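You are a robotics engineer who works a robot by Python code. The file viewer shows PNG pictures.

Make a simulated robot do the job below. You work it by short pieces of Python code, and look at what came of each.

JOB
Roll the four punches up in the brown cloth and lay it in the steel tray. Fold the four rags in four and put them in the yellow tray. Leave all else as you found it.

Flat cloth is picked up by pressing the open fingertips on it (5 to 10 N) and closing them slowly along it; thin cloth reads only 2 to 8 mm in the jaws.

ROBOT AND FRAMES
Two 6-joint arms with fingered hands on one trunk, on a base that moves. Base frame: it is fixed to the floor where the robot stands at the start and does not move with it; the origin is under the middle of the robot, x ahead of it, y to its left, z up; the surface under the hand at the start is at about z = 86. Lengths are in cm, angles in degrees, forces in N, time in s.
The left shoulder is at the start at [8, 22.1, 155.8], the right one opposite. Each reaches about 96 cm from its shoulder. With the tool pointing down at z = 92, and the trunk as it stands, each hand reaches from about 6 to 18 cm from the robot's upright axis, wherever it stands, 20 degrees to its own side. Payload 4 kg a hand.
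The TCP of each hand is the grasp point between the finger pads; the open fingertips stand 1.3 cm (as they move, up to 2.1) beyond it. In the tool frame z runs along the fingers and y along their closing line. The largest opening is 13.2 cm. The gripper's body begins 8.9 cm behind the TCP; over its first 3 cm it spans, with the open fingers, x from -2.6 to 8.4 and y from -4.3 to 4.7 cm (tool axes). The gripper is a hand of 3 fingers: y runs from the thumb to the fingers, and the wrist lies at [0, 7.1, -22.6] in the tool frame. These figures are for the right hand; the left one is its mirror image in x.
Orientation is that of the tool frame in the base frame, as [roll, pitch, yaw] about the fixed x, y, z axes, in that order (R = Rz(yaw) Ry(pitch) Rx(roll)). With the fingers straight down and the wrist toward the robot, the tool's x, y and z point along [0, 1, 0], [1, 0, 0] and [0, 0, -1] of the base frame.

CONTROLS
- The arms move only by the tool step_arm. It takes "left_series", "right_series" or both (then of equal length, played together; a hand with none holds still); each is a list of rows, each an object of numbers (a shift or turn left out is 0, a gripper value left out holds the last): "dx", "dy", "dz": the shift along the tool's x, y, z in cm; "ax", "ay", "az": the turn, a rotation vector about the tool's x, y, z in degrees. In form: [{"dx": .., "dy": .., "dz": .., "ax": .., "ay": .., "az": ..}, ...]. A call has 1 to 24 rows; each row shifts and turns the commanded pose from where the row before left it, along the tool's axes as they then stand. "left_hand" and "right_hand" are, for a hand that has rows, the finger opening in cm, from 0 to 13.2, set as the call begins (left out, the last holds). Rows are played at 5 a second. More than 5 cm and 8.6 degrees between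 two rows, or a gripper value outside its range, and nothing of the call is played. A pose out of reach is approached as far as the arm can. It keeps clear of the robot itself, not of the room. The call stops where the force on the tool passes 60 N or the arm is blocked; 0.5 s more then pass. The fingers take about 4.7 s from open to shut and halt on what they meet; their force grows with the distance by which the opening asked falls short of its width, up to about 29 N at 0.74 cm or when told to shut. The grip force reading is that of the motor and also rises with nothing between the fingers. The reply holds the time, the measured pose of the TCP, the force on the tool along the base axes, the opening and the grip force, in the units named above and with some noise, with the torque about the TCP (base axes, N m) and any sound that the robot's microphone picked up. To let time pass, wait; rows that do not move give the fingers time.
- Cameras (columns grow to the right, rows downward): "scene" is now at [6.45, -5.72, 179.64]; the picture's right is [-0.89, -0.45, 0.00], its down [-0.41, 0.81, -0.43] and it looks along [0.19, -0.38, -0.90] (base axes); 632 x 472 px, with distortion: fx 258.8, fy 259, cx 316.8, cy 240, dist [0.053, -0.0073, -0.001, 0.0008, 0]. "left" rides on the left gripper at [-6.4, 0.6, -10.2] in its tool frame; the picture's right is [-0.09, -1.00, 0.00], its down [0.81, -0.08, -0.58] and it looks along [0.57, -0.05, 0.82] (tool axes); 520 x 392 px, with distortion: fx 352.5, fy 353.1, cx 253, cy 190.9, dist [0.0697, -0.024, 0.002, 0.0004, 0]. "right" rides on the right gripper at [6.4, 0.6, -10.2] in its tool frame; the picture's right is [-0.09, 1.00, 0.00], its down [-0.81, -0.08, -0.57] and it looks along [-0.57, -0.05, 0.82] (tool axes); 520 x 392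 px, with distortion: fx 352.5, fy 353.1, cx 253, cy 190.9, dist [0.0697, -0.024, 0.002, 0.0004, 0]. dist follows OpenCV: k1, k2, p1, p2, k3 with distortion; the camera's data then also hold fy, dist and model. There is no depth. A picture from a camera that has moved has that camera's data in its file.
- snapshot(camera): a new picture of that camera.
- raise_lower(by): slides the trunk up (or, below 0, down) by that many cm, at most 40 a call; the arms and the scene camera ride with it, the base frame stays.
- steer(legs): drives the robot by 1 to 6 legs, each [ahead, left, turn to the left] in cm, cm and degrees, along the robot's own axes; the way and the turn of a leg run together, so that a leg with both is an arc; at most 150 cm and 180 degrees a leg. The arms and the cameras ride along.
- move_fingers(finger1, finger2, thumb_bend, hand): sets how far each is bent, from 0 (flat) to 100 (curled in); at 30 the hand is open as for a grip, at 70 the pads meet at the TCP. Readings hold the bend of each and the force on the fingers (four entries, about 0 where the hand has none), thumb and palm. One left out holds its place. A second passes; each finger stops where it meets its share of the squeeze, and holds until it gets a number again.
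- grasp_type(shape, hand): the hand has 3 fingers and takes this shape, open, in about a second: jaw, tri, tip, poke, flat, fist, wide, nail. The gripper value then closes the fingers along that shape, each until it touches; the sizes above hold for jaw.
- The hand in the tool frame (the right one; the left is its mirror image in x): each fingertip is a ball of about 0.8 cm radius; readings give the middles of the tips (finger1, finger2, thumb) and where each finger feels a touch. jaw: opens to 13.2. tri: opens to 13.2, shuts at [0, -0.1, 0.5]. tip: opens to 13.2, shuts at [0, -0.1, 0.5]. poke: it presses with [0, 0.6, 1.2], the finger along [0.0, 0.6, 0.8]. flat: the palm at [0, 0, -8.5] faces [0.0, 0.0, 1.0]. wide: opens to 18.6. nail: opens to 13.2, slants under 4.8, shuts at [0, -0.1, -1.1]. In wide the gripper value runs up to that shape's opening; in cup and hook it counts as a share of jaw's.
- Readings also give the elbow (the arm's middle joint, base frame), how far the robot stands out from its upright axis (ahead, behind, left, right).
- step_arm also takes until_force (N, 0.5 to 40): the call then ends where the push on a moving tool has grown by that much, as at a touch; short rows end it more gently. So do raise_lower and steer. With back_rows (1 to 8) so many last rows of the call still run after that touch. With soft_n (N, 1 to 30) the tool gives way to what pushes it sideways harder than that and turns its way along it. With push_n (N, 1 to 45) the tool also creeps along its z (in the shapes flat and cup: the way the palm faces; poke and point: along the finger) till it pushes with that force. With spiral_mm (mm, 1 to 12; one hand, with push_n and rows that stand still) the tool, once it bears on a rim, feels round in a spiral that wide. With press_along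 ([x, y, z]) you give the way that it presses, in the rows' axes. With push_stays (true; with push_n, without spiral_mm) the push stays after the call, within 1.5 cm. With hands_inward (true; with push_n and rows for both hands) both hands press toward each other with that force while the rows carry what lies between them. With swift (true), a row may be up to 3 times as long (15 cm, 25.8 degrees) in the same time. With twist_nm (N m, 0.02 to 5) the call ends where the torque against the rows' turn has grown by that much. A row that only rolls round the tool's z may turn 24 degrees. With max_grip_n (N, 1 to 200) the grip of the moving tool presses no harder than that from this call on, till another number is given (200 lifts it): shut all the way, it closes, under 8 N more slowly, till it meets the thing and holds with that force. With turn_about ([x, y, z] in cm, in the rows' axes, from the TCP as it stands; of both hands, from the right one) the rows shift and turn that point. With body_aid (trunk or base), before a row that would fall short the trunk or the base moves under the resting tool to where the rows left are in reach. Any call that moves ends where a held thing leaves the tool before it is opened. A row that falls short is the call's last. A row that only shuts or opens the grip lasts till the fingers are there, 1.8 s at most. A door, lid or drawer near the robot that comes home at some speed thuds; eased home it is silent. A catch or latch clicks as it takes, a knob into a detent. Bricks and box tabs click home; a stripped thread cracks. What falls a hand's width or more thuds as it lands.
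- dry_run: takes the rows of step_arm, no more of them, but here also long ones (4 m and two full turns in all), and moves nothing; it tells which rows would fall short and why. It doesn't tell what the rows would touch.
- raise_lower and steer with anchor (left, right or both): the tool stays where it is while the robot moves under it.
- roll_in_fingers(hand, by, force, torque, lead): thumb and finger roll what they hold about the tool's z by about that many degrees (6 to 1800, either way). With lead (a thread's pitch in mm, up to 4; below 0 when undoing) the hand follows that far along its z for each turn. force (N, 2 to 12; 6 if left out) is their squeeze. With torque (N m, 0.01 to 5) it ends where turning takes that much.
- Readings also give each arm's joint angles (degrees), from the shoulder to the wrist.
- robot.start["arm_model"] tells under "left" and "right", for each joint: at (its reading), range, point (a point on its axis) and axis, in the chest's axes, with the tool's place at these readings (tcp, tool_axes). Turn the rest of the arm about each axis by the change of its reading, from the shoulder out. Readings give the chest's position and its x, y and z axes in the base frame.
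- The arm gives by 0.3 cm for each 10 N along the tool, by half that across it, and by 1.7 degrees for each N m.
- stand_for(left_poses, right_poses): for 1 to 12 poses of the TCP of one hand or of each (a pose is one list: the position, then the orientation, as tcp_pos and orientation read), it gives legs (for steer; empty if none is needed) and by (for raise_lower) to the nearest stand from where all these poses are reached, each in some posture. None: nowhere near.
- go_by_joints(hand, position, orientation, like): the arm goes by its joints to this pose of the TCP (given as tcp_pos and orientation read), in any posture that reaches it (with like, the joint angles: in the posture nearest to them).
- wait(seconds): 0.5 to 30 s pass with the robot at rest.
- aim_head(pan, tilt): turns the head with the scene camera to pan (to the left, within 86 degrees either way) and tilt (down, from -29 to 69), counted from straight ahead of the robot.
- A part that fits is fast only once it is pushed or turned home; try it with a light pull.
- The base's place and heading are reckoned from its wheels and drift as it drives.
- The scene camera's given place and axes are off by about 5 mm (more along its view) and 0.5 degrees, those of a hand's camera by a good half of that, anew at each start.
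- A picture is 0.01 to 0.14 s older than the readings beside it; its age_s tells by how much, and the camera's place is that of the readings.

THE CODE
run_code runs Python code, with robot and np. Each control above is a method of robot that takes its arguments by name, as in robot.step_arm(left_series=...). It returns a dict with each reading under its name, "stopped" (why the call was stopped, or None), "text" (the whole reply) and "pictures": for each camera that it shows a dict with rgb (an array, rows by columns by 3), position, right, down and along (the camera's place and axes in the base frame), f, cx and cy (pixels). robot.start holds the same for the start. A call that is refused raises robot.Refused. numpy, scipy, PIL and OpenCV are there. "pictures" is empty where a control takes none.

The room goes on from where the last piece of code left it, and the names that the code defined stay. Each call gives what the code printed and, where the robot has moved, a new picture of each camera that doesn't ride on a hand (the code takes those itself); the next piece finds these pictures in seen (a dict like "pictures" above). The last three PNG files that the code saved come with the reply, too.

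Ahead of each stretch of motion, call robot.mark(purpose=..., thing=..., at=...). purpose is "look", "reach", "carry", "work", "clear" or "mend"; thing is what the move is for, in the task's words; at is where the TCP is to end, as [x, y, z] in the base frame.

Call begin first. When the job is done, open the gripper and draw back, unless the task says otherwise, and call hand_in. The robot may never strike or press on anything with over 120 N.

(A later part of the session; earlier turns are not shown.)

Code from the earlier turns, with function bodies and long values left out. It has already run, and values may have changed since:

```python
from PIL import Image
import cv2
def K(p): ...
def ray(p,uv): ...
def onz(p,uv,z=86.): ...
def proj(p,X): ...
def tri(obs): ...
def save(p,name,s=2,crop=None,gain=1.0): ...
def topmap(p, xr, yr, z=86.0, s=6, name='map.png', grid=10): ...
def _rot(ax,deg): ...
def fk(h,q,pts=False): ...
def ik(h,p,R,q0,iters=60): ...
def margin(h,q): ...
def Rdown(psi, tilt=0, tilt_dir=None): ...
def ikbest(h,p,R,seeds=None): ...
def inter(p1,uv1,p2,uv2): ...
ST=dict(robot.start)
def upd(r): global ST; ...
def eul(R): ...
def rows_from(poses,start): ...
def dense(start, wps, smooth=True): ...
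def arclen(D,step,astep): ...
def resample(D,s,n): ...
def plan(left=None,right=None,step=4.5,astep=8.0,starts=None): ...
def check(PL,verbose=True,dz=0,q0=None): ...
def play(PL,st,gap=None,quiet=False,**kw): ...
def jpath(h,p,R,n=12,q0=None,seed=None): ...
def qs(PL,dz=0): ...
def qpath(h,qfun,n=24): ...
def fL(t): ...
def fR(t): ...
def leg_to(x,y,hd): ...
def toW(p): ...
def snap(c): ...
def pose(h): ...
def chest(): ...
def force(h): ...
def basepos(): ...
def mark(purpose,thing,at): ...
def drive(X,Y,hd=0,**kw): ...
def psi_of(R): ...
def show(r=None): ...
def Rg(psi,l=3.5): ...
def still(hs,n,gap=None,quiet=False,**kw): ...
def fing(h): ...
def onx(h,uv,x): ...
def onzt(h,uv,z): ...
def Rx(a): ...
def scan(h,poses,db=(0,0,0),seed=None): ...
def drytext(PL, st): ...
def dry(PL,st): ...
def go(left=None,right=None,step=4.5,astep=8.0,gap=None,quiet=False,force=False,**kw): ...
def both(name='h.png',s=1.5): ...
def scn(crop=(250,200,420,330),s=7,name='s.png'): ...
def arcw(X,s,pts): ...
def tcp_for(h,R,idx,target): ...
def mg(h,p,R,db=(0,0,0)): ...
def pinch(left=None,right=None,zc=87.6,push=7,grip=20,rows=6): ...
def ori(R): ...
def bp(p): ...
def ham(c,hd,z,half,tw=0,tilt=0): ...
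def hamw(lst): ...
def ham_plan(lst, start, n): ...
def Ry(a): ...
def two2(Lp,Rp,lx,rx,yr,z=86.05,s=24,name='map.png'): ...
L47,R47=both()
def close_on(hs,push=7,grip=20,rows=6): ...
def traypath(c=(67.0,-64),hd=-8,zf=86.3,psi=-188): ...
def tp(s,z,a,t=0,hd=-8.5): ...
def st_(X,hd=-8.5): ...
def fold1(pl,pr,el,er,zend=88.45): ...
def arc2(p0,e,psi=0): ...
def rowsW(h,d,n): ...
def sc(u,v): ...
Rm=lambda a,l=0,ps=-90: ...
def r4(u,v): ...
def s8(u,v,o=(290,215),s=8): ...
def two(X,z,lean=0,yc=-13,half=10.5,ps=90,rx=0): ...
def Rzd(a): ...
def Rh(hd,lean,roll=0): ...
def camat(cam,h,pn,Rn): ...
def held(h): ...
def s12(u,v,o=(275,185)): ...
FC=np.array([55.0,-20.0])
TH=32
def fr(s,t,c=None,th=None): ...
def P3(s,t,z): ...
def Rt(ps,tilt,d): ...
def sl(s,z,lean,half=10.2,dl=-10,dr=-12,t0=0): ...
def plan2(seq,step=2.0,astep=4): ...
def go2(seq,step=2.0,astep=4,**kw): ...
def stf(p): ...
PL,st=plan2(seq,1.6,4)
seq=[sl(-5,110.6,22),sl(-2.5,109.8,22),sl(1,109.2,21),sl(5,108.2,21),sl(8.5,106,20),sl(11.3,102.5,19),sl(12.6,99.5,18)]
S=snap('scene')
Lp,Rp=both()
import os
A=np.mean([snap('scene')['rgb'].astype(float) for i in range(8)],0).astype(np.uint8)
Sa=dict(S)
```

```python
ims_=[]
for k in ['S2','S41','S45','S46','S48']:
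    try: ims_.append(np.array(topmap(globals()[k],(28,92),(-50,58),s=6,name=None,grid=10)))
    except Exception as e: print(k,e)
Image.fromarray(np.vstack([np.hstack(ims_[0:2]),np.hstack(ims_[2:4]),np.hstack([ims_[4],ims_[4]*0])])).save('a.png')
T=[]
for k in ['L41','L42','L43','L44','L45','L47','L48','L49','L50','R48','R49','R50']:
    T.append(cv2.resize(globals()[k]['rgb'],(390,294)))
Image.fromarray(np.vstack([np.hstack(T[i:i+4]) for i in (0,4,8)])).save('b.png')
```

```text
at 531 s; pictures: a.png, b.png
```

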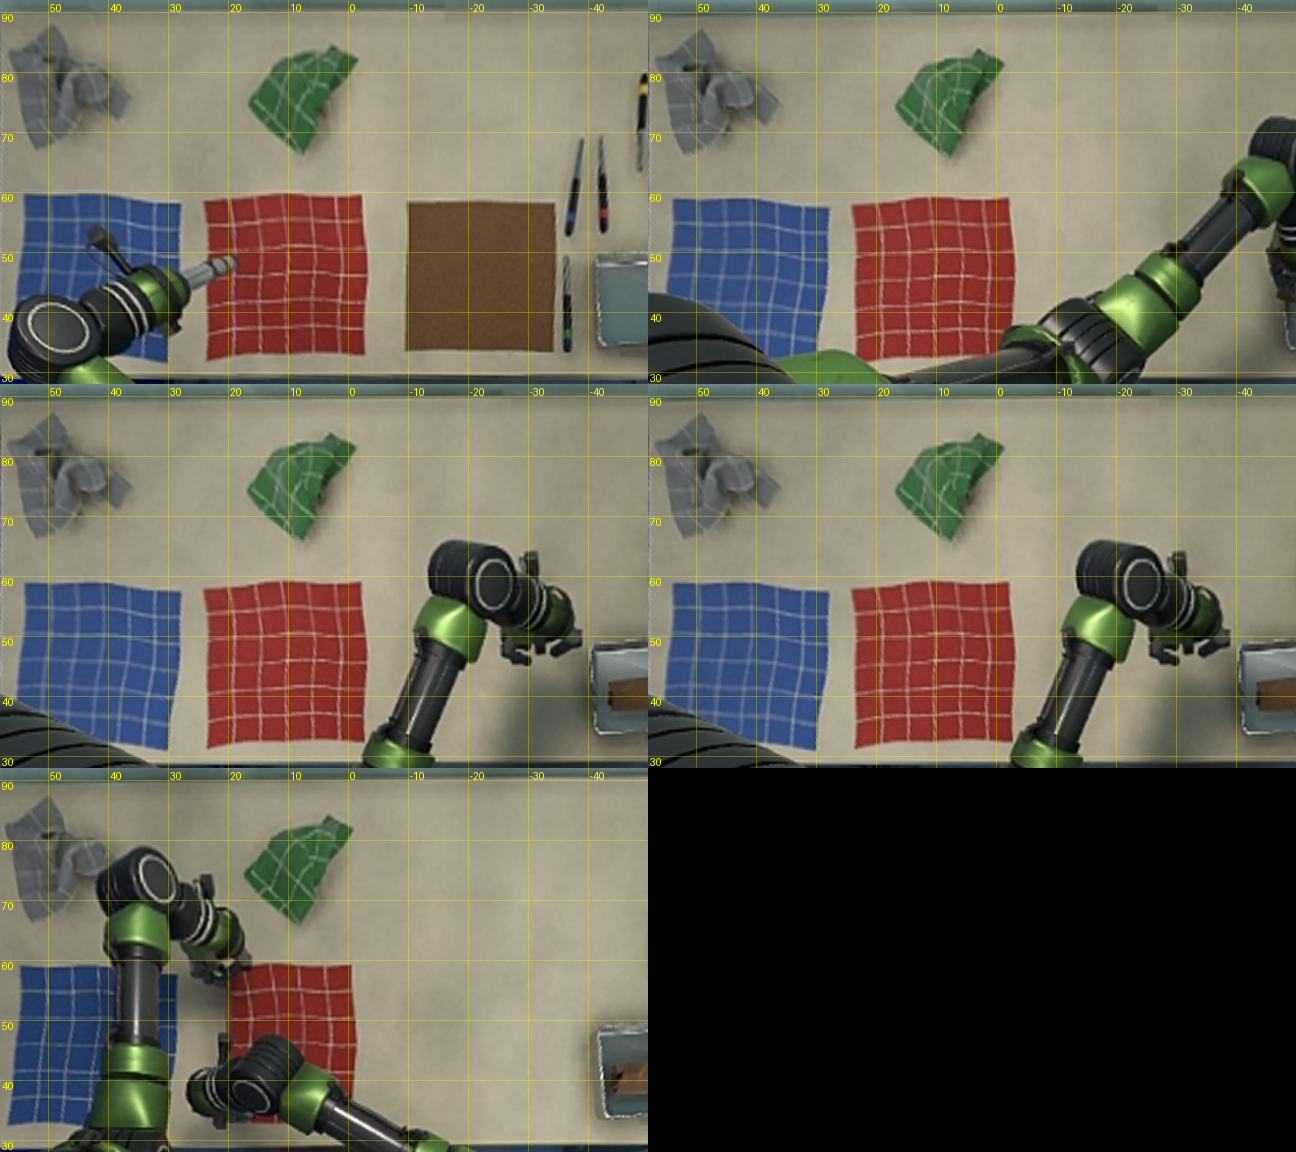

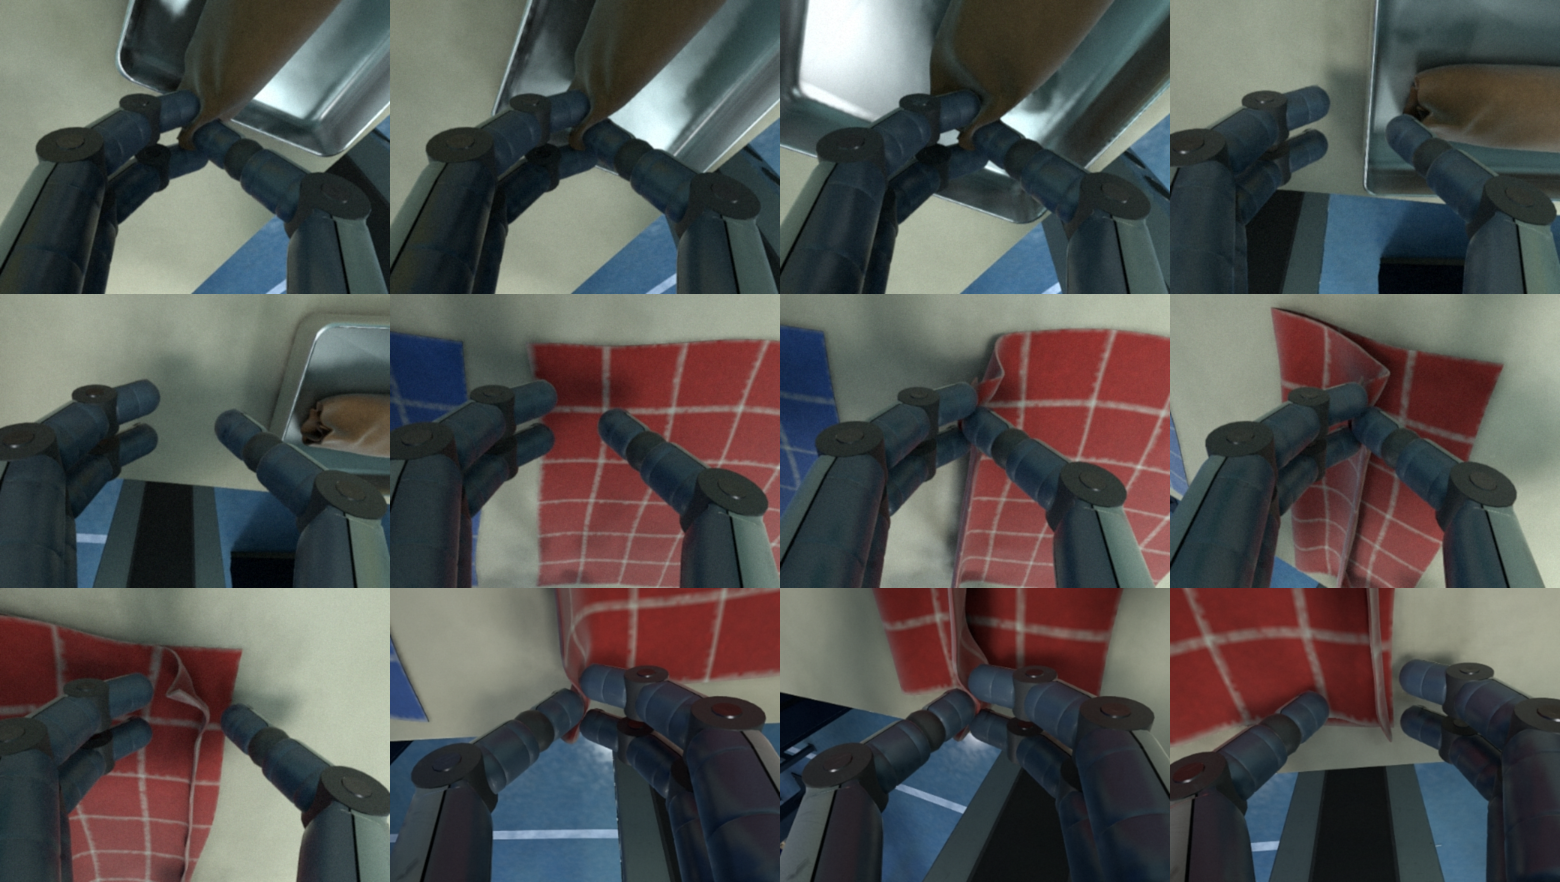

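```python
sc=lambda x,y:(290+x/14-0.5,185+y/14-0.5)
B=[sc(320,762),sc(470,698),sc(595,610),sc(705,522),sc(820,440)]
A_=[sc(275,688),sc(388,610),sc(510,538),sc(627,467),sc(755,392)]
B2=[sc(205,592),sc(295,497),sc(425,422),sc(555,360),sc(675,285)]
for nm,Q in (('border',B),('A',A_),('B',B2)):
    print(nm,[stf(onz(S,u,86.2)) for u in Q])
Lb=[(350,195),(410,193.7),(465,178)]
print('left',[stf(onz(Lp,u,86.2)) for u in Lb])
print('right',[stf(onz(Rp,u,86.2)) for u in [(37.5,233.7),(45,267.5)]])
for i,u in enumerate(Lb):
    for j in (i,i+1):
        r=tri([(Lp,u),(S,B[j])]);print(i,j,r, )
for j in range(5):
    print(j,tri([(Rp,(37.5,233.7)),(S,A_[j])]),tri([(Rp,(45,267.5)),(S,B[j])]))
```

```text
border [array([6.9, 7.2]), array([6.3, 2.7]), array([ 6.7, -1.8]), array([ 7.3, -5.9]), array([  7.8, -10.2])]
A [array([9.5, 7.1]), array([9.8, 3.2]), array([ 9.9, -1. ]), array([10., -5.]), array([10. , -9.5])]
B [array([13. ,  7.2]), array([14.2,  3.5]), array([14.3, -0.9]), array([14. , -5.2]), array([14.2, -9.5])]
left [array([6.6, 2.6]), array([ 6.2, -1.9]), array([ 7., -6.])]
right [array([9.7, 7. ]), array([7. , 7.8])]
0 0 (array([ 58.08, -11.81,  87.61]), [2.1730671915629975, 2.17306719156299])
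0 1 (array([ 59.15, -14.44,  85.79]), [0.03513238015326061, 0.03513238015325658])
1 1 (array([ 59.93, -15.55,  88.07]), [2.0198447564507616, 2.0198447564507576])
1 2 (array([ 61.33, -17.91,  86.88]), [0.0004213208901201266, 0.00042132089012808716])
2 2 (array([ 62.55, -18.69,  87.97]), [1.7623801135901884, 1.76238011359021])
2 3 (array([ 64.12, -21.08,  86.62]), [0.05228718304140233, 0.0522871830414003])
0 (array([59.4 , -8.89, 85.97]), [0.06465725165083354, 0.06465725165083847]) (array([ 57.01, -10.03,  86.49]), [0.21042642642659667, 0.21042642642660458])
1 (array([ 60.86, -11.26,  89.01]), [0.9657823188456355, 0.9657823188456328]) (array([ 58.44, -12.77,  89.25]), [1.7205077627386103, 1.7205077627386105])
2 (array([ 62.18, -13.64,  91.92]), [1.9714718370351896, 1.9714718370351902]) (array([ 60.15, -15.12,  92.3 ]), [2.732478570902313, 2.7324785709022974])
3 (array([ 63.41, -15.84,  94.69]), [2.8814576265107745, 2.8814576265107728]) (array([ 61.76, -17.14,  95.12]), [3.5246294520708426, 3.524629452070838])
4 (array([ 64.63, -18.13,  97.58]), [3.847891968534149, 3.84789196853415]) (array([ 63.2 , -19.13,  97.79]), [4.372459996680625, 4.37245999668062])
at 531 s; pictures: none, as the robot has not moved
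```

```python
def avg(c,n=10):
    P_=[snap(c) for i in range(n)];q=dict(P_[-1]);q['rgb']=np.mean([x['rgb'].astype(float) for x in P_],0).astype(np.uint8);return q
La=avg('left');Ra=avg('right')
save(La,'h.png',s=7,crop=(310,130,520,215),gain=1.3)
save(Ra,'h2.png',s=10,crop=(0,205,100,285),gain=1.4)
save(L47,'a.png',s=5,crop=(0,20,260,200),gain=1.4)
```

```text
at 531 s; pictures: h.png, h2.png, a.png
```

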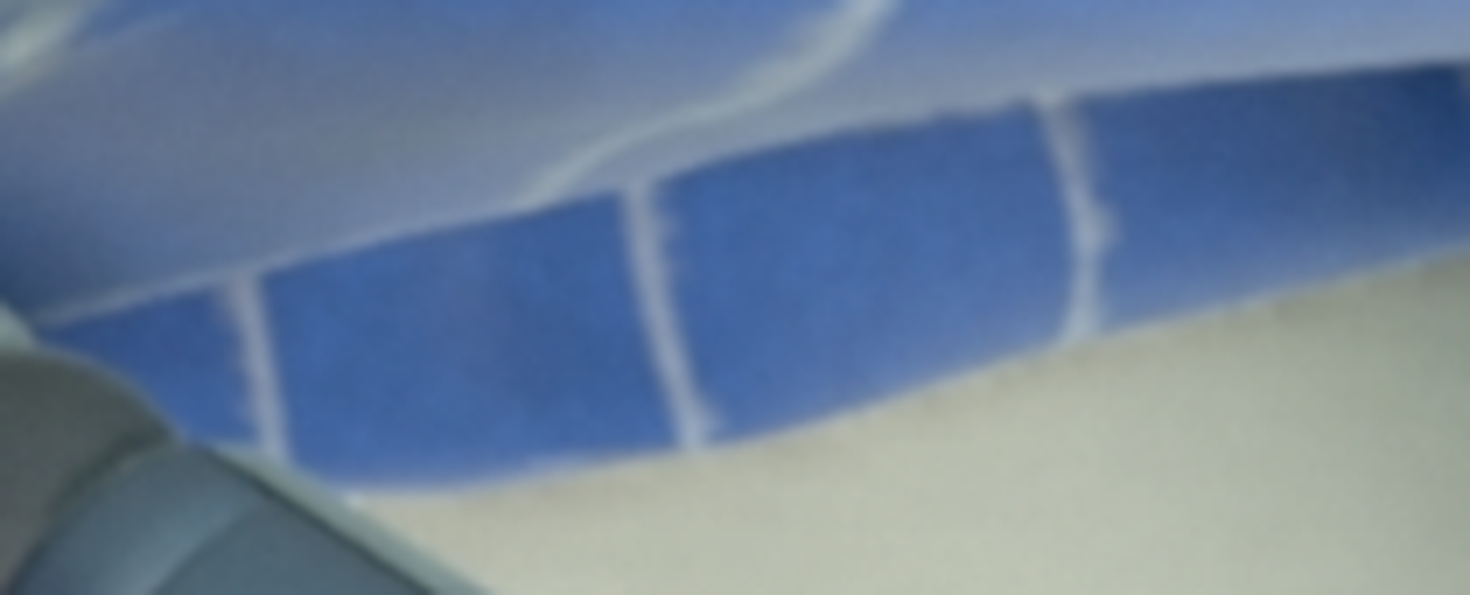

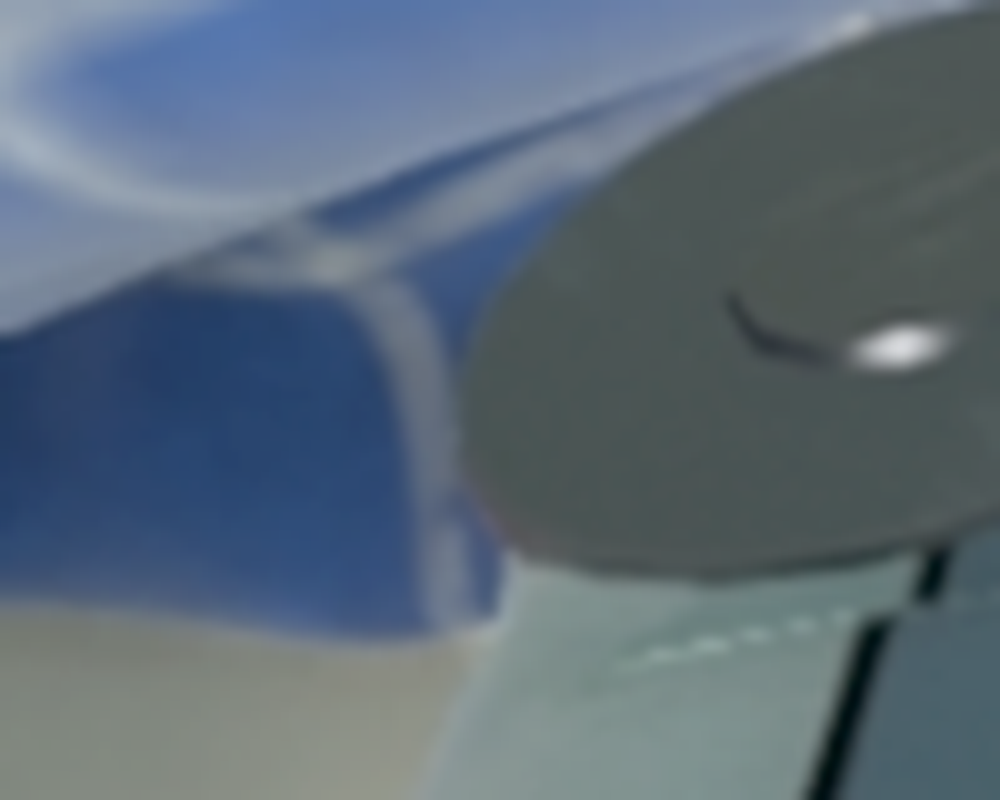

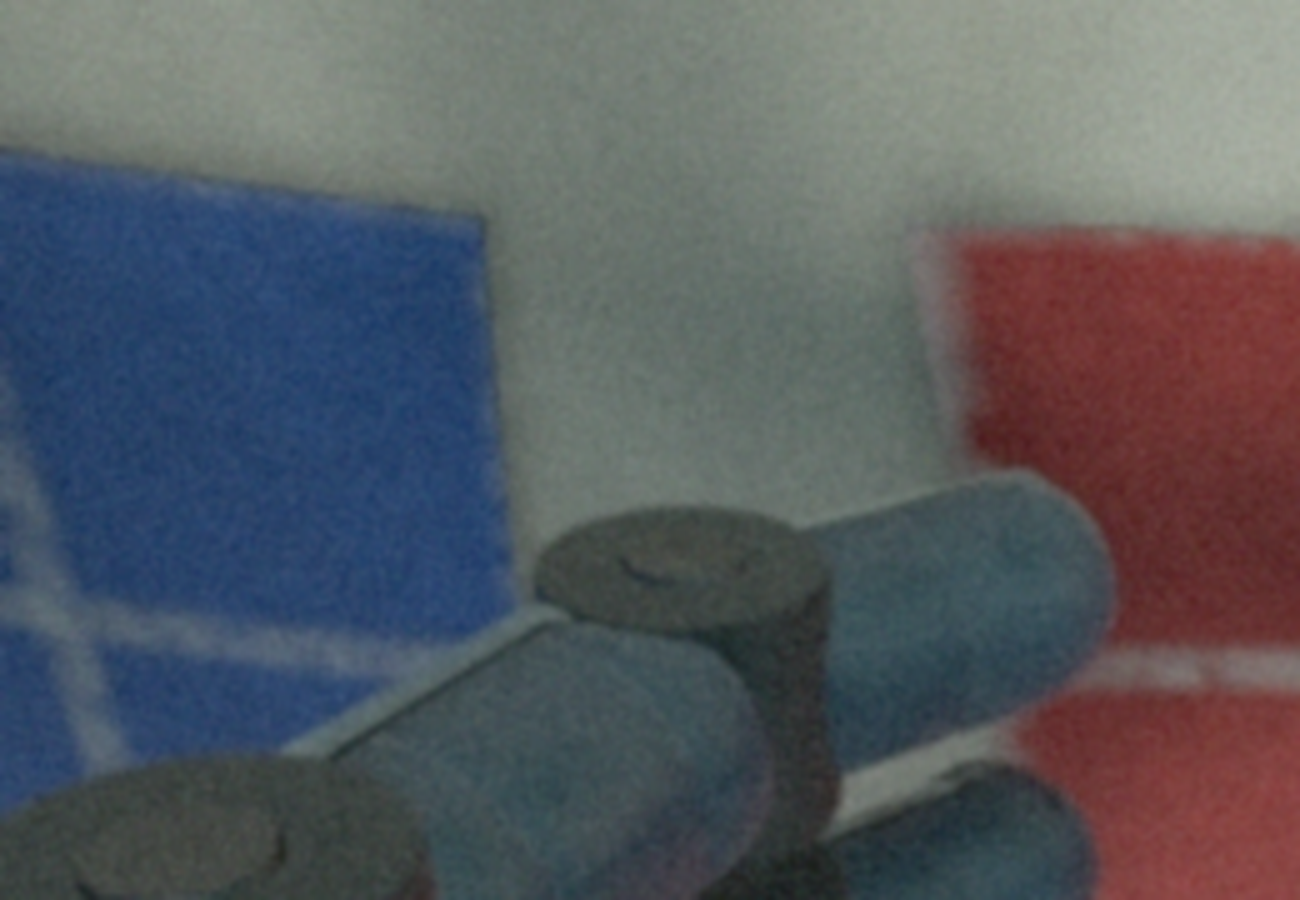

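```python
seq=[sl(16,100,18,t0=-0.5),sl(20.5,99.5,18,t0=-1.2)]
PL,st=plan2(seq,1.5,4);print(drytext(PL,st));check(PL)
# second fold by right hand: tool y toward -t (psi=-58), tilt toward +t
for s_ in (12,15):
    ps=[(P3(s_,-13,87.6),Rdown(-58)),(P3(s_,-3,97),Rdown(-58,25,122)),(P3(s_,8,89),Rdown(-58,33,122)),(P3(s_,13,88),Rdown(-58,2,122))]
    print(s_);print(*scan('right',ps,seed=np.array(ST['right_joint angles'])),sep='\n')
for s_ in (17,20):
    for ps_ in (-148,-141):
        print(s_,ps_,scan('right',[(P3(s_,4,87.8),Rdown(ps_)),(P3(s_,4,100),Rdown(ps_,8,10))],seed=np.array(ST['right_joint angles'])))
```

```text
every row is in reach
left rows 6 min margin 42 err 0.00 maxjump 2 end q [-10.   4.   0.  95.  29. -65. 111.]
right rows 6 min margin 25 err 0.00 maxjump 5 end q [ -8.  31.   0.  58.  40. -84.  68.]
12
[-3, 51, 2, 34, -77, 46] m0 e2.1 elb[ 49. -32. 135.]
[-4, 124, 2, 68, -106, -172] m0 e96.6 elb[ 47. -32. 180.]
[-10, 124, 2, 64, -87, -172] m0 e105.7 elb[ 46. -29. 180.]
[-19, 124, 2, 85, -72, -172] m0 e118.7 elb[ 45. -24. 180.]
15
[-5, 52, 2, 34, -77, 48] m0 e4.2 elb[ 50. -31. 136.]
[-6, 45, 22, 56, -102, 57] m13 e1.3 elb[ 47. -31. 132.]
[-14, 37, 22, 64, -96, 55] m19 e5.0 elb[ 43. -28. 128.]
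[-29, 33, 35, 44, -76, 73] m33 e0.0 elb[ 38. -22. 126.]
17 -148 ['[-28, 20, 56, 5, -37, 172] m0 e0.3 elb[ 33. -26. 122.]', '[-29, 12, 86, 1, -51, 172] m0 e1.8 elb[ 28. -28. 120.]']
17 -141 ['[-27, 21, 56, 13, -38, 160] m12 e0.0 elb[ 33. -26. 122.]', '[-28, 12, 86, 7, -52, 165] m7 e0.0 elb[ 28. -28. 120.]']
20 -148 ['[-28, 27, 45, 5, -33, 172] m0 e0.2 elb[ 36. -24. 124.]', '[-29, 17, 80, 0, -49, 172] m0 e1.9 elb[ 31. -27. 121.]']
20 -141 ['[-27, 27, 45, 14, -34, 159] m13 e0.0 elb[ 36. -25. 124.]', '[-28, 17, 80, 7, -50, 165] m7 e0.0 elb[ 31. -27. 121.]']
at 531 s; pictures: scene
```

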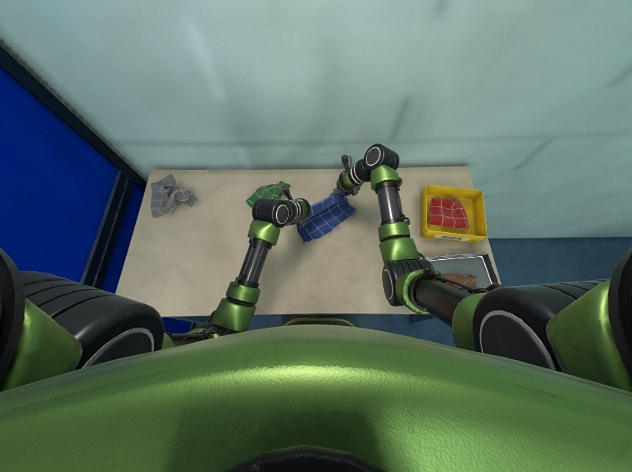

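```python
mark('work','blue rag: draw the lower half taut',seq[-1][0][0])
go2(seq,step=1.6)
S=avg('scene',6);save(S,'s.png',s=14,crop=(288,175,363,245),gain=1.5)
topmap(S,(48,90),(-40,14),s=18,name='map.png',grid=10)
Lp,Rp=both()
```

```text
t=532.8 stop=None
 left [67.54 -1.46 99.49] psi 112 z[ 0.29  0.09 -0.95] F[-0.68  0.83 -0.5 ] gap 0.00 grip 19.8
 right [ 78.34 -18.77  99.49] psi -70 z[ 0.31  0.05 -0.95] F[-0.17  0.1  -0.9 ] gap 0.00 grip 19.6
at 533 s; pictures: scene, s.png, map.png, h.png
```

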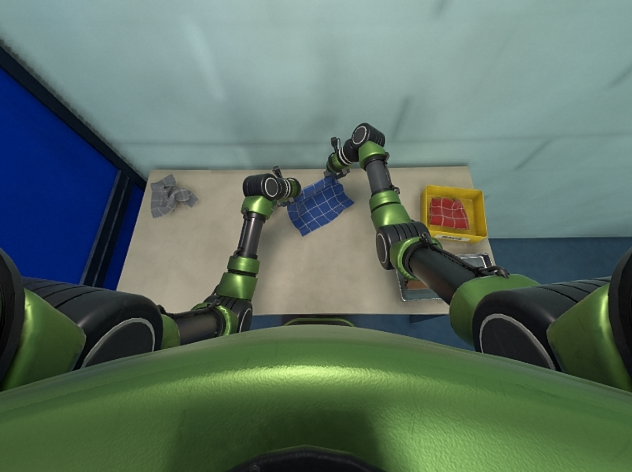

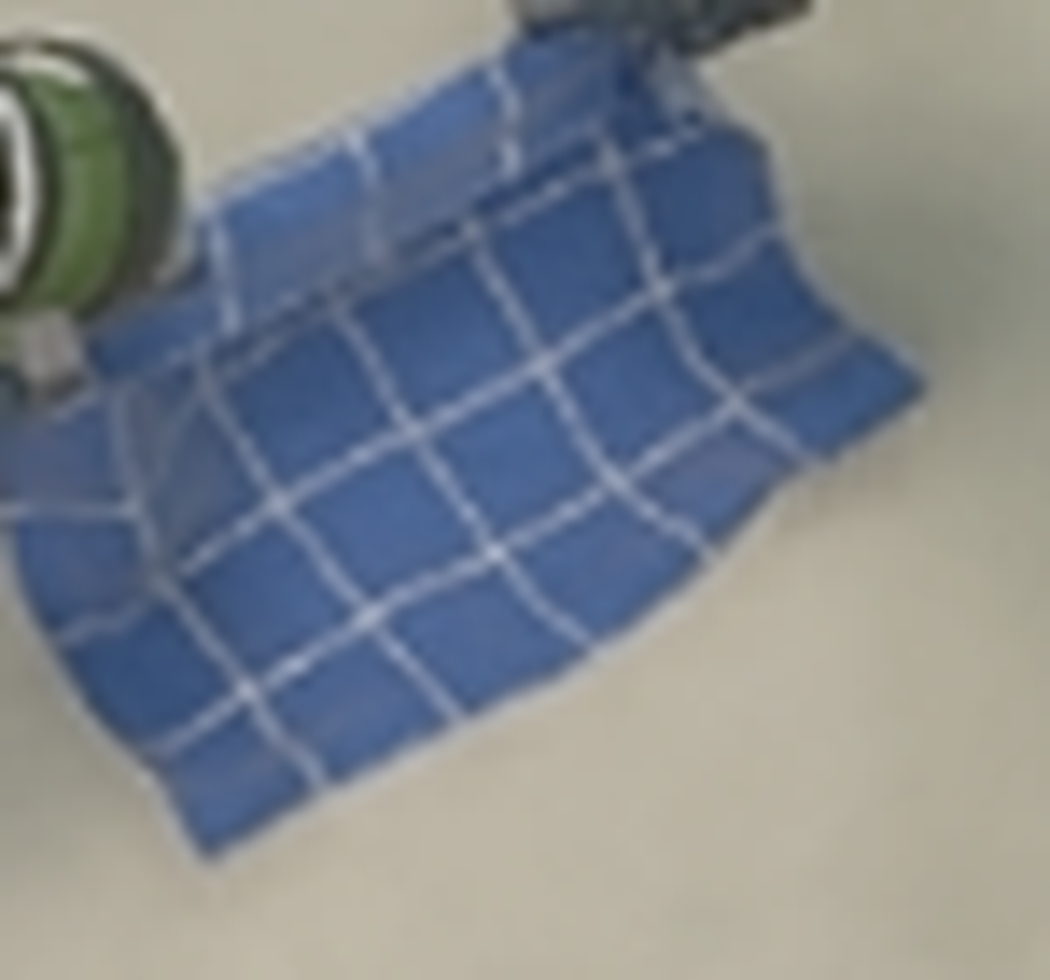

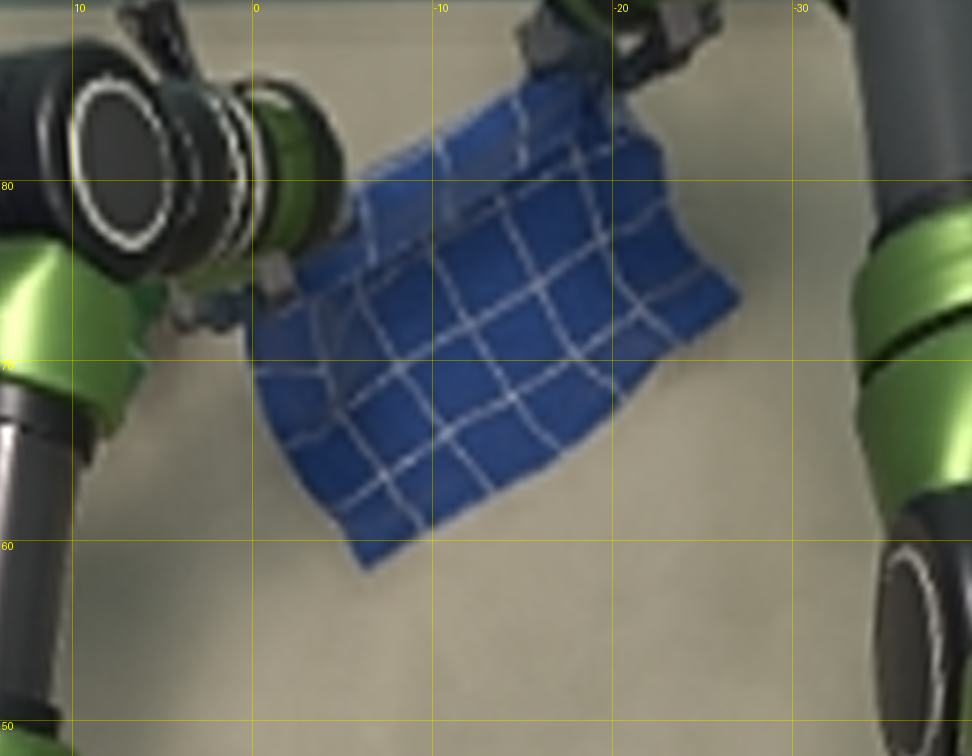

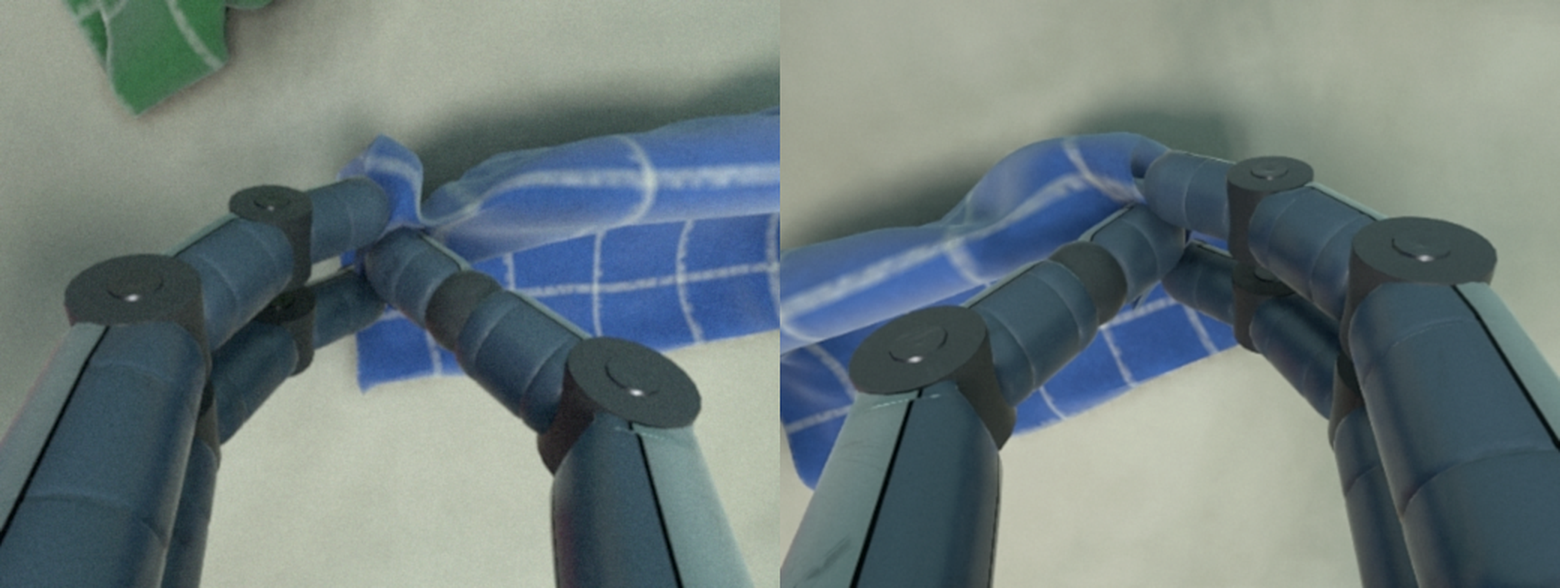

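```python
print(stf([58.3,-6.4]),stf([73.5,-27]),stf([64.7,-17]))
print('Lcam corner',stf(onz(Lp,(362/1.5,392/1.5),86.2)),[stf(onz(Lp,(u/1.5,v/1.5),86.2)) for u,v in [(440,375),(700,343),(775,330)]])
print('Rcam',[stf(onz(Rp,((u-780)/1.5,v/1.5),86.2)) for u,v in [(1065,420),(1135,385),(1215,352)]])
for dz in (-5,-8,-11):
    print('dz',dz)
    ps=[(P3(13.5,-12.5,88.3),Rdown(-70,0,0)),(P3(17,-14,87.6),Rdown(-58)),(P3(17,-12,93),Rdown(-58,15,-58)),(P3(17,-3,97),Rdown(-58,29,-58)),(P3(17,8,89),Rdown(-58,33,-58)),(P3(17,13,88),Rdown(-58,2,-58)),(P3(21.5,4,87.8),Rdown(-141)),(P3(21.5,4,100),Rdown(-141,8,10))]
    print(*scan('right',ps,db=(0,0,dz),seed=np.array(ST['right_joint angles'])),sep='\n')
    print(*scan('right',[tp(-4.5,106.5,0),tp(-2.6,96.6,-8),tp(1.8,89.7,0),tp(4.4,90.5,25)],db=(0,0,dz),seed=np.array([-10,10,0,80,10,-50,165.])),sep='\n')
```

```text
[10.   9.8] [ 12.  -15.7] [ 9.8 -2.6]
Lcam corner [ 9.8 10.2] [array([10.3,  6. ]), array([10.6, -7.5]), array([ 10.9, -11.3])]
Rcam [array([10.3, -3.3]), array([11. , -7.5]), array([ 11.5, -12. ])]
dz -5
[-4, 37, 38, 38, -89, 68] m26 e0.0 elb[ 43. -32. 123.]
[-5, 56, 2, 34, -81, 50] m0 e3.1 elb[ 51. -31. 133.]
[-7, 76, 2, 86, -115, -172] m0 e79.7 elb[ 55. -30. 145.]
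[-31, 59, 16, 12, -75, -172] m0 e56.0 elb[ 47. -17. 135.]
[-41, 58, 6, 11, -62, -172] m0 e51.5 elb[ 43. -12. 134.]
[-31, 49, 32, 44, -78, -172] m0 e59.0 elb[ 44. -18. 129.]
[-27, 28, 54, 12, -43, -172] m0 e14.2 elb[ 37. -24. 120.]
[-28, 21, 83, 6, -57, -172] m0 e11.9 elb[ 33. -26. 117.]
[37, 16, 102, 18, -83, 155] m17 e0.0 elb[ 29. -42. 116.]
[34, 20, 81, 14, -72, 154] m18 e0.0 elb[ 31. -43. 117.]
[33, 22, 65, 20, -52, 148] m24 e0.0 elb[ 33. -44. 118.]
[37, 13, 70, 52, -33, 120] m52 e0.0 elb[ 28. -41. 115.]
dz -8
[-4, 35, 48, 38, -94, 73] m21 e0.0 elb[ 42. -32. 119.]
[-5, 55, 8, 34, -85, 53] m6 e1.3 elb[ 51. -31. 130.]
[-7, 77, 2, 83, -115, -172] m0 e77.7 elb[ 55. -29. 143.]
[-31, 61, 16, 12, -77, -172] m0 e55.8 elb[ 48. -16. 133.]
[-41, 62, 3, 10, -64, -172] m0 e50.9 elb[ 44. -11. 133.]
[-32, 51, 29, 41, -77, -172] m0 e57.5 elb[ 44. -17. 127.]
[-27, 27, 61, 10, -49, -172] m0 e13.3 elb[ 36. -25. 116.]
[-28, 22, 87, 6, -62, -172] m0 e11.6 elb[ 33. -26. 114.]
[37, 18, 105, 18, -87, 157] m15 e0.0 elb[ 30. -43. 113.]
[34, 20, 86, 14, -77, 155] m17 e0.0 elb[ 32. -43. 114.]
[33, 22, 71, 19, -57, 150] m22 e0.0 elb[ 32. -43. 114.]
[37, 13, 77, 46, -37, 127] m45 e0.0 elb[ 27. -41. 112.]
dz -11
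[-4, 33, 55, 39, -99, 76] m16 e0.0 elb[ 41. -32. 116.]
[-5, 51, 21, 35, -93, 58] m19 e0.0 elb[ 49. -31. 124.]
[-12, 36, 60, 24, -104, 74] m11 e0.0 elb[ 43. -29. 117.]
[-26, 30, 75, 11, -107, 87] m8 e0.0 elb[ 38. -24. 114.]
[-39, 30, 63, 7, -91, 97] m24 e0.0 elb[ 35. -20. 114.]
[-31, 29, 62, 38, -92, 90] m23 e0.0 elb[ 36. -23. 114.]
[-27, 25, 68, 10, -54, 165] m7 e0.0 elb[ 35. -25. 112.]
[-28, 22, 91, 6, -66, 167] m5 e0.0 elb[ 33. -26. 112.]
[37, 20, 107, 18, -91, 158] m14 e0.0 elb[ 31. -44. 111.]
[34, 21, 89, 13, -82, 156] m16 e0.0 elb[ 32. -44. 111.]
[33, 21, 76, 18, -62, 152] m20 e0.0 elb[ 32. -43. 111.]
[37, 12, 82, 42, -40, 133] m39 e0.0 elb[ 27. -41. 109.]
at 533 s; pictures: none, as the robot has not moved
```

```python
def sl2(sL,sR,z,lean,t0,half=10.2,dl=-10,dr=-12,rx=0):
    return (P3(sL,t0+half,z),Rdown(90+TH+dl,lean,TH*0.7)),(P3(sR,t0-half,z),Rdown(-90+TH+dr,lean,TH*0.7))
path=[sl2(20.5,20.5,99.5,18,-1.2),sl2(17,17.5,97.5,12,-2),sl2(13,14,94.5,5,-2.7),sl2(11,12.3,91.5,0,-2.8),sl2(12.4,13.8,88.8,0,-2.8)]
for i,h in enumerate(('left','right')):
    print(*scan(h,[pose(h)]+[p[i] for p in path],db=(0,0,-11),seed=np.array(ST[h+'_joint angles'])),sep='\n');print()
# where are the top corners relative to the pinches?
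La=avg('left',6);Ra=avg('right',6)
save(La,'h.png',s=5,crop=(190,70,400,270),gain=1.3);save(Ra,'h2.png',s=5,crop=(110,70,330,270),gain=1.3)
```

```text
[-10, 8, 110, 26, -81, 120] m34 e0.0 elb[ 27.   9. 108.]
[-11, 9, 109, 24, -82, 121] m33 e0.0 elb[ 27.   9. 108.]
[-13, 8, 108, 26, -83, 125] m32 e0.0 elb[ 27.   8. 108.]
[-16, 6, 105, 28, -82, 130] m33 e0.0 elb[ 26.   8. 108.]
[-16, 6, 101, 31, -81, 130] m34 e0.0 elb[ 25.   8. 108.]
[-15, 7, 95, 32, -77, 127] m38 e0.0 elb[ 26.   8. 108.]

[-8, 31, 76, 40, -97, 80] m18 e0.0 elb[ 40. -31. 115.]
[-6, 32, 74, 44, -98, 79] m17 e0.0 elb[ 41. -32. 115.]
[-5, 31, 73, 43, -102, 80] m13 e0.0 elb[ 40. -32. 115.]
[-3, 30, 70, 41, -105, 81] m10 e0.0 elb[ 40. -33. 114.]
[-3, 31, 64, 40, -105, 80] m10 e0.0 elb[ 40. -33. 115.]
[-4, 34, 54, 39, -99, 76] m16 e0.0 elb[ 42. -32. 116.]
at 533 s; pictures: h.png, h2.png
```

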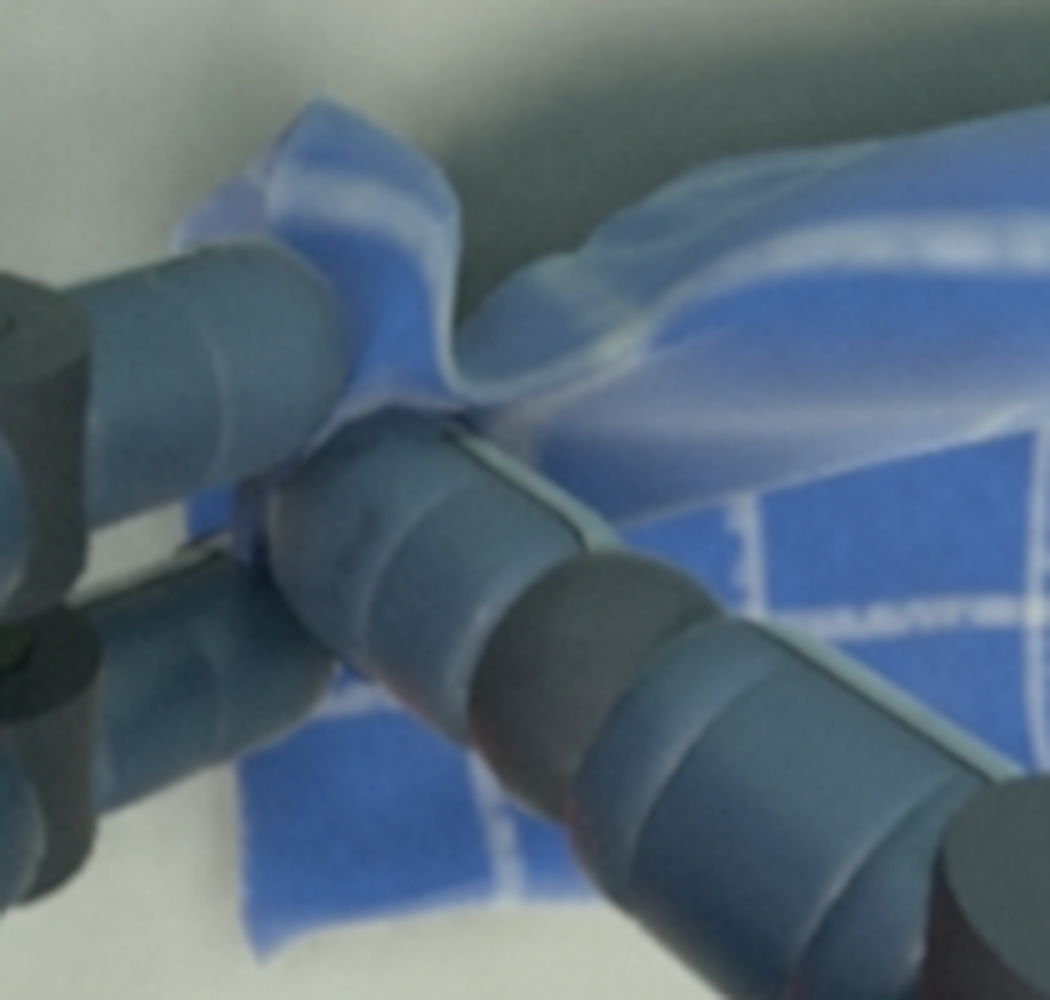

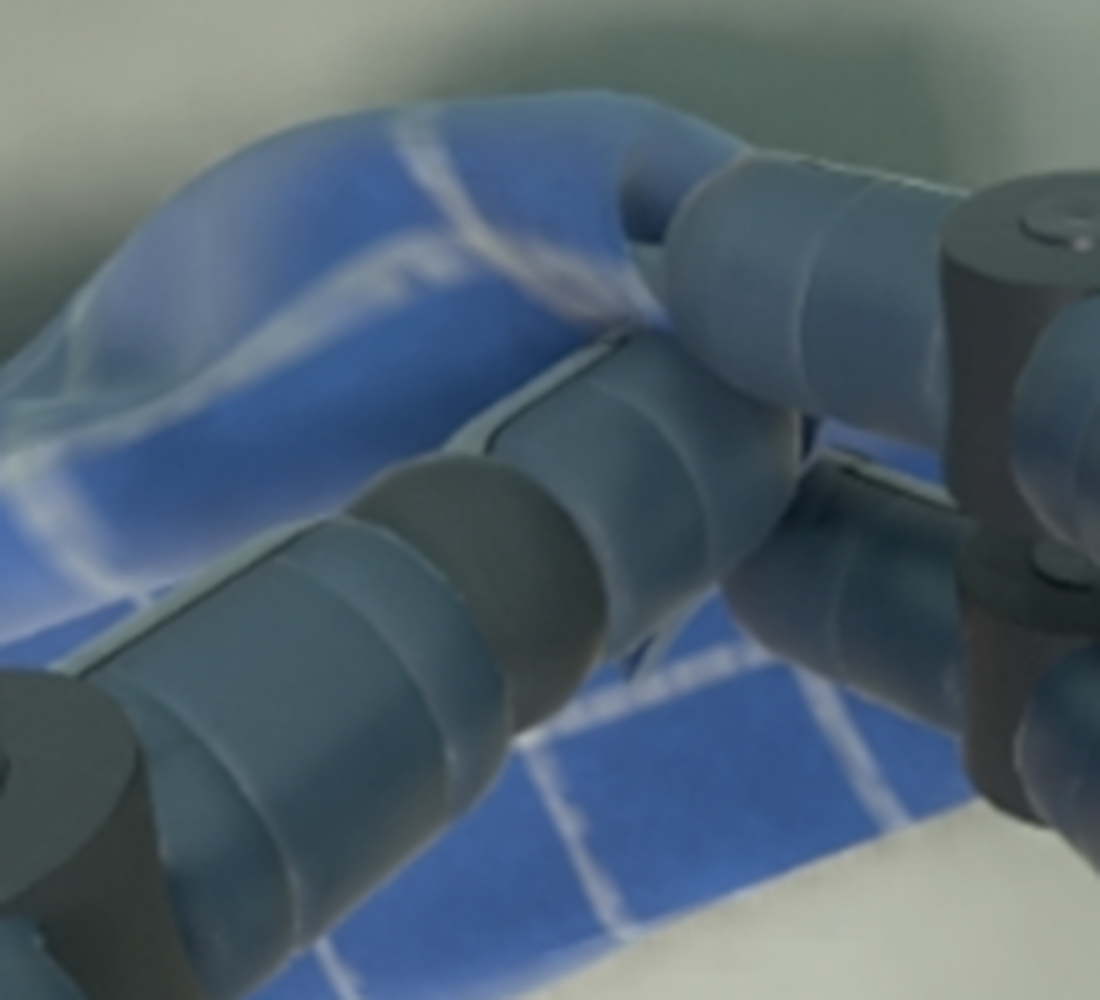

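```python
print('top lines t',stf(onz(Lp,(645/1.5,185/1.5),99.3)),stf(onz(Rp,(175/1.5,248/1.5),99.3)),stf(onz(Rp,(295/1.5,170/1.5),99.3)))
mark('work','blue rag: first fold',path[3][0][0])
r=upd(robot.raise_lower(by=-11,anchor='both'));print(r['stopped']);show()
go2(path[1:4],step=1.8)
S=avg('scene',4)
topmap(S,(48,90),(-40,14),s=18,name='map.png',grid=10)
Lp,Rp=both()
```

```text
top lines t [21.4  3. ] [22.  -7.1] [ 22.8 -10.2]
None
t=535.0 stop=None
 left [67.61 -1.44 99.51] psi 112 z[ 0.29  0.09 -0.95] F[-0.53  0.07 -0.2 ] gap 0.00 grip 20.0
 right [ 78.38 -18.76  99.55] psi -70 z[ 0.31  0.05 -0.95] F[ 0.01  0.22 -0.8 ] gap 0.00 grip 20.0
t=537.1 stop=None
 left [60.39 -8.   91.45] psi 112 z[ 0. -0. -1.] F[ 0.12 -0.41 -1.  ] gap 0.00 grip 20.6
 right [ 72.27 -24.58  91.5 ] psi -70 z[ 0.   -0.01 -1.  ] F[ 0.15  0.26 -0.5 ] gap 0.00 grip 20.1
at 537 s; pictures: scene, map.png, h.png
```

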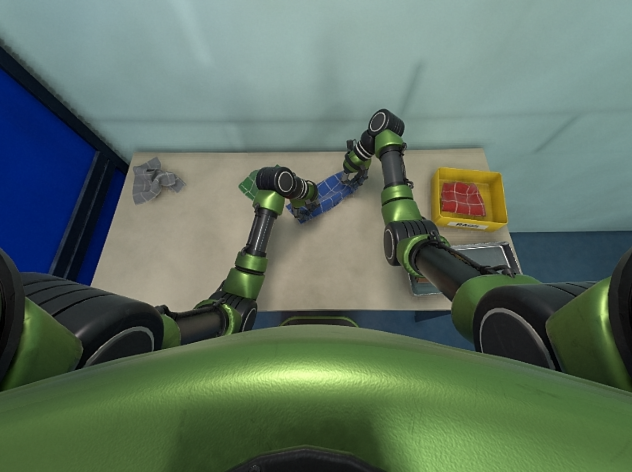

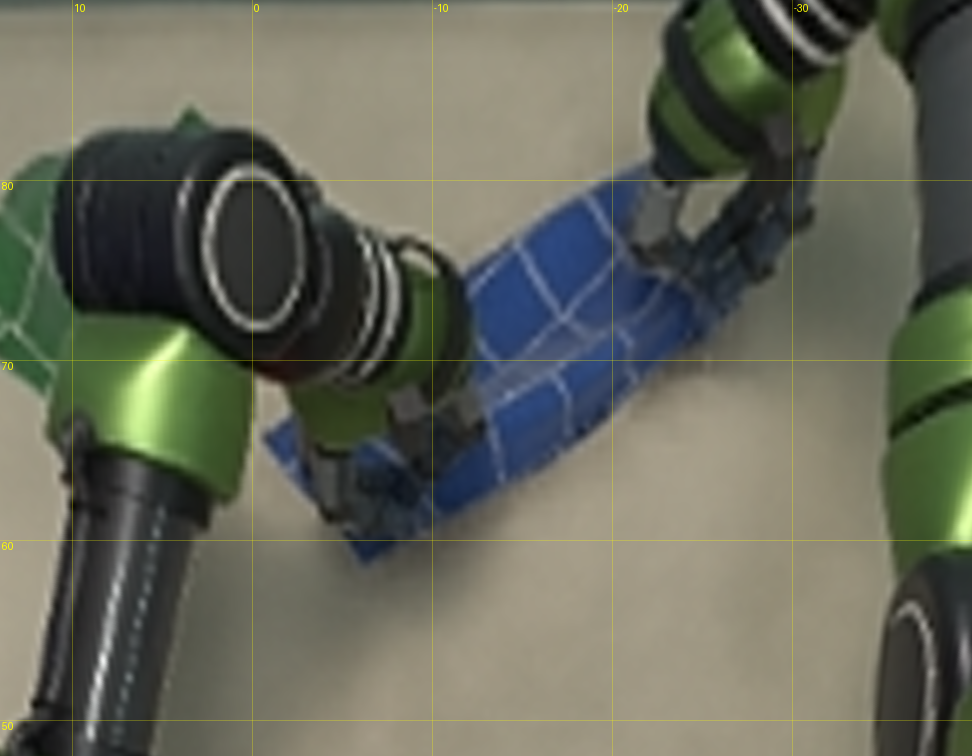

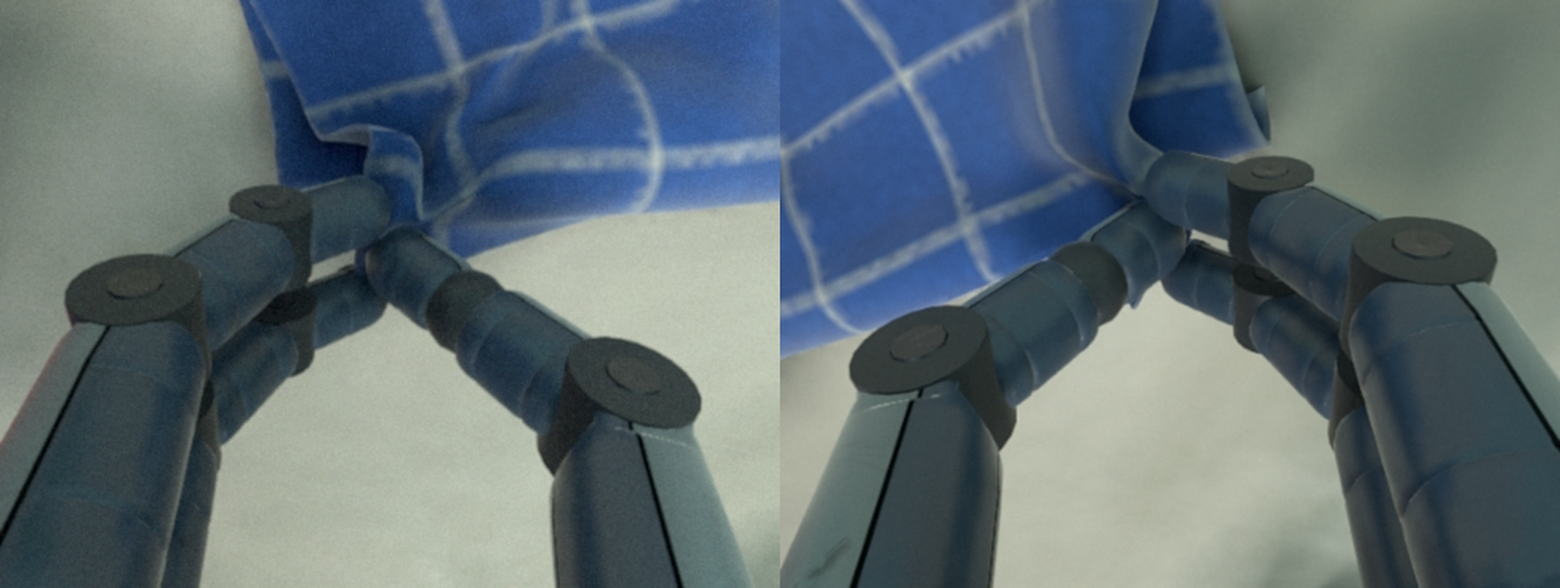

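```python
def m2uv(S,px,py,xr=(48,90),yr=(-40,14),s=18): return proj(S,np.array([[xr[1]-py/s,yr[1]-px/s,86.]]))[0]
for nm,P_,uv,mp in [('edge line2',Lp,(612/1.5,221/1.5),(503,485)),('cross line2',Lp,(656/1.5,158/1.5),(493,415)),('edge line4',Rp,(215/1.5,280/1.5),(635,385)),('edge line3',Rp,(75/1.5,333/1.5),(568,442)),('cross3',Rp,(40/1.5,295/1.5),(557,375))]:
    X,e=tri([(P_,uv),(S,m2uv(S,*mp))]);print(nm,stf(X),X[2].round(1),np.round(e,2))
print('lower L corner/edge',stf(onz(Lp,(278/1.5,185/1.5),86.3)),stf(onz(Lp,(265/1.5,70/1.5),86.3)))
print('lower R corner/edge',stf(onz(Rp,(488/1.5,145/1.5),86.6)),stf(onz(Rp,(455/1.5,70/1.5),86.3)),stf(onz(Rp,(485/1.5,88/1.5),86.3)))
save(S,'s.png',s=12,crop=(283,160,373,230),gain=1.5)
save(Rp,'h2.png',s=5,crop=(190,0,370,140),gain=1.5)
```

```text
edge line2 [9.4 1. ] 87.8 [0.39 0.39]
cross line2 [11.9  0.5] 89.5 [0.11 0.11]
edge line4 [10.4 -7.4] 87.6 [0.34 0.34]
edge line3 [ 9.8 -2.4] 87.9 [0.6 0.6]
cross3 [12.3 -3.5] 89.3 [0.33 0.33]
lower L corner/edge [10.6 10.4] [14.  10.1]
lower R corner/edge [ 12.  -16.4] [ 14.2 -16. ] [ 13.5 -16.7]
at 537 s; pictures: s.png, h2.png
```

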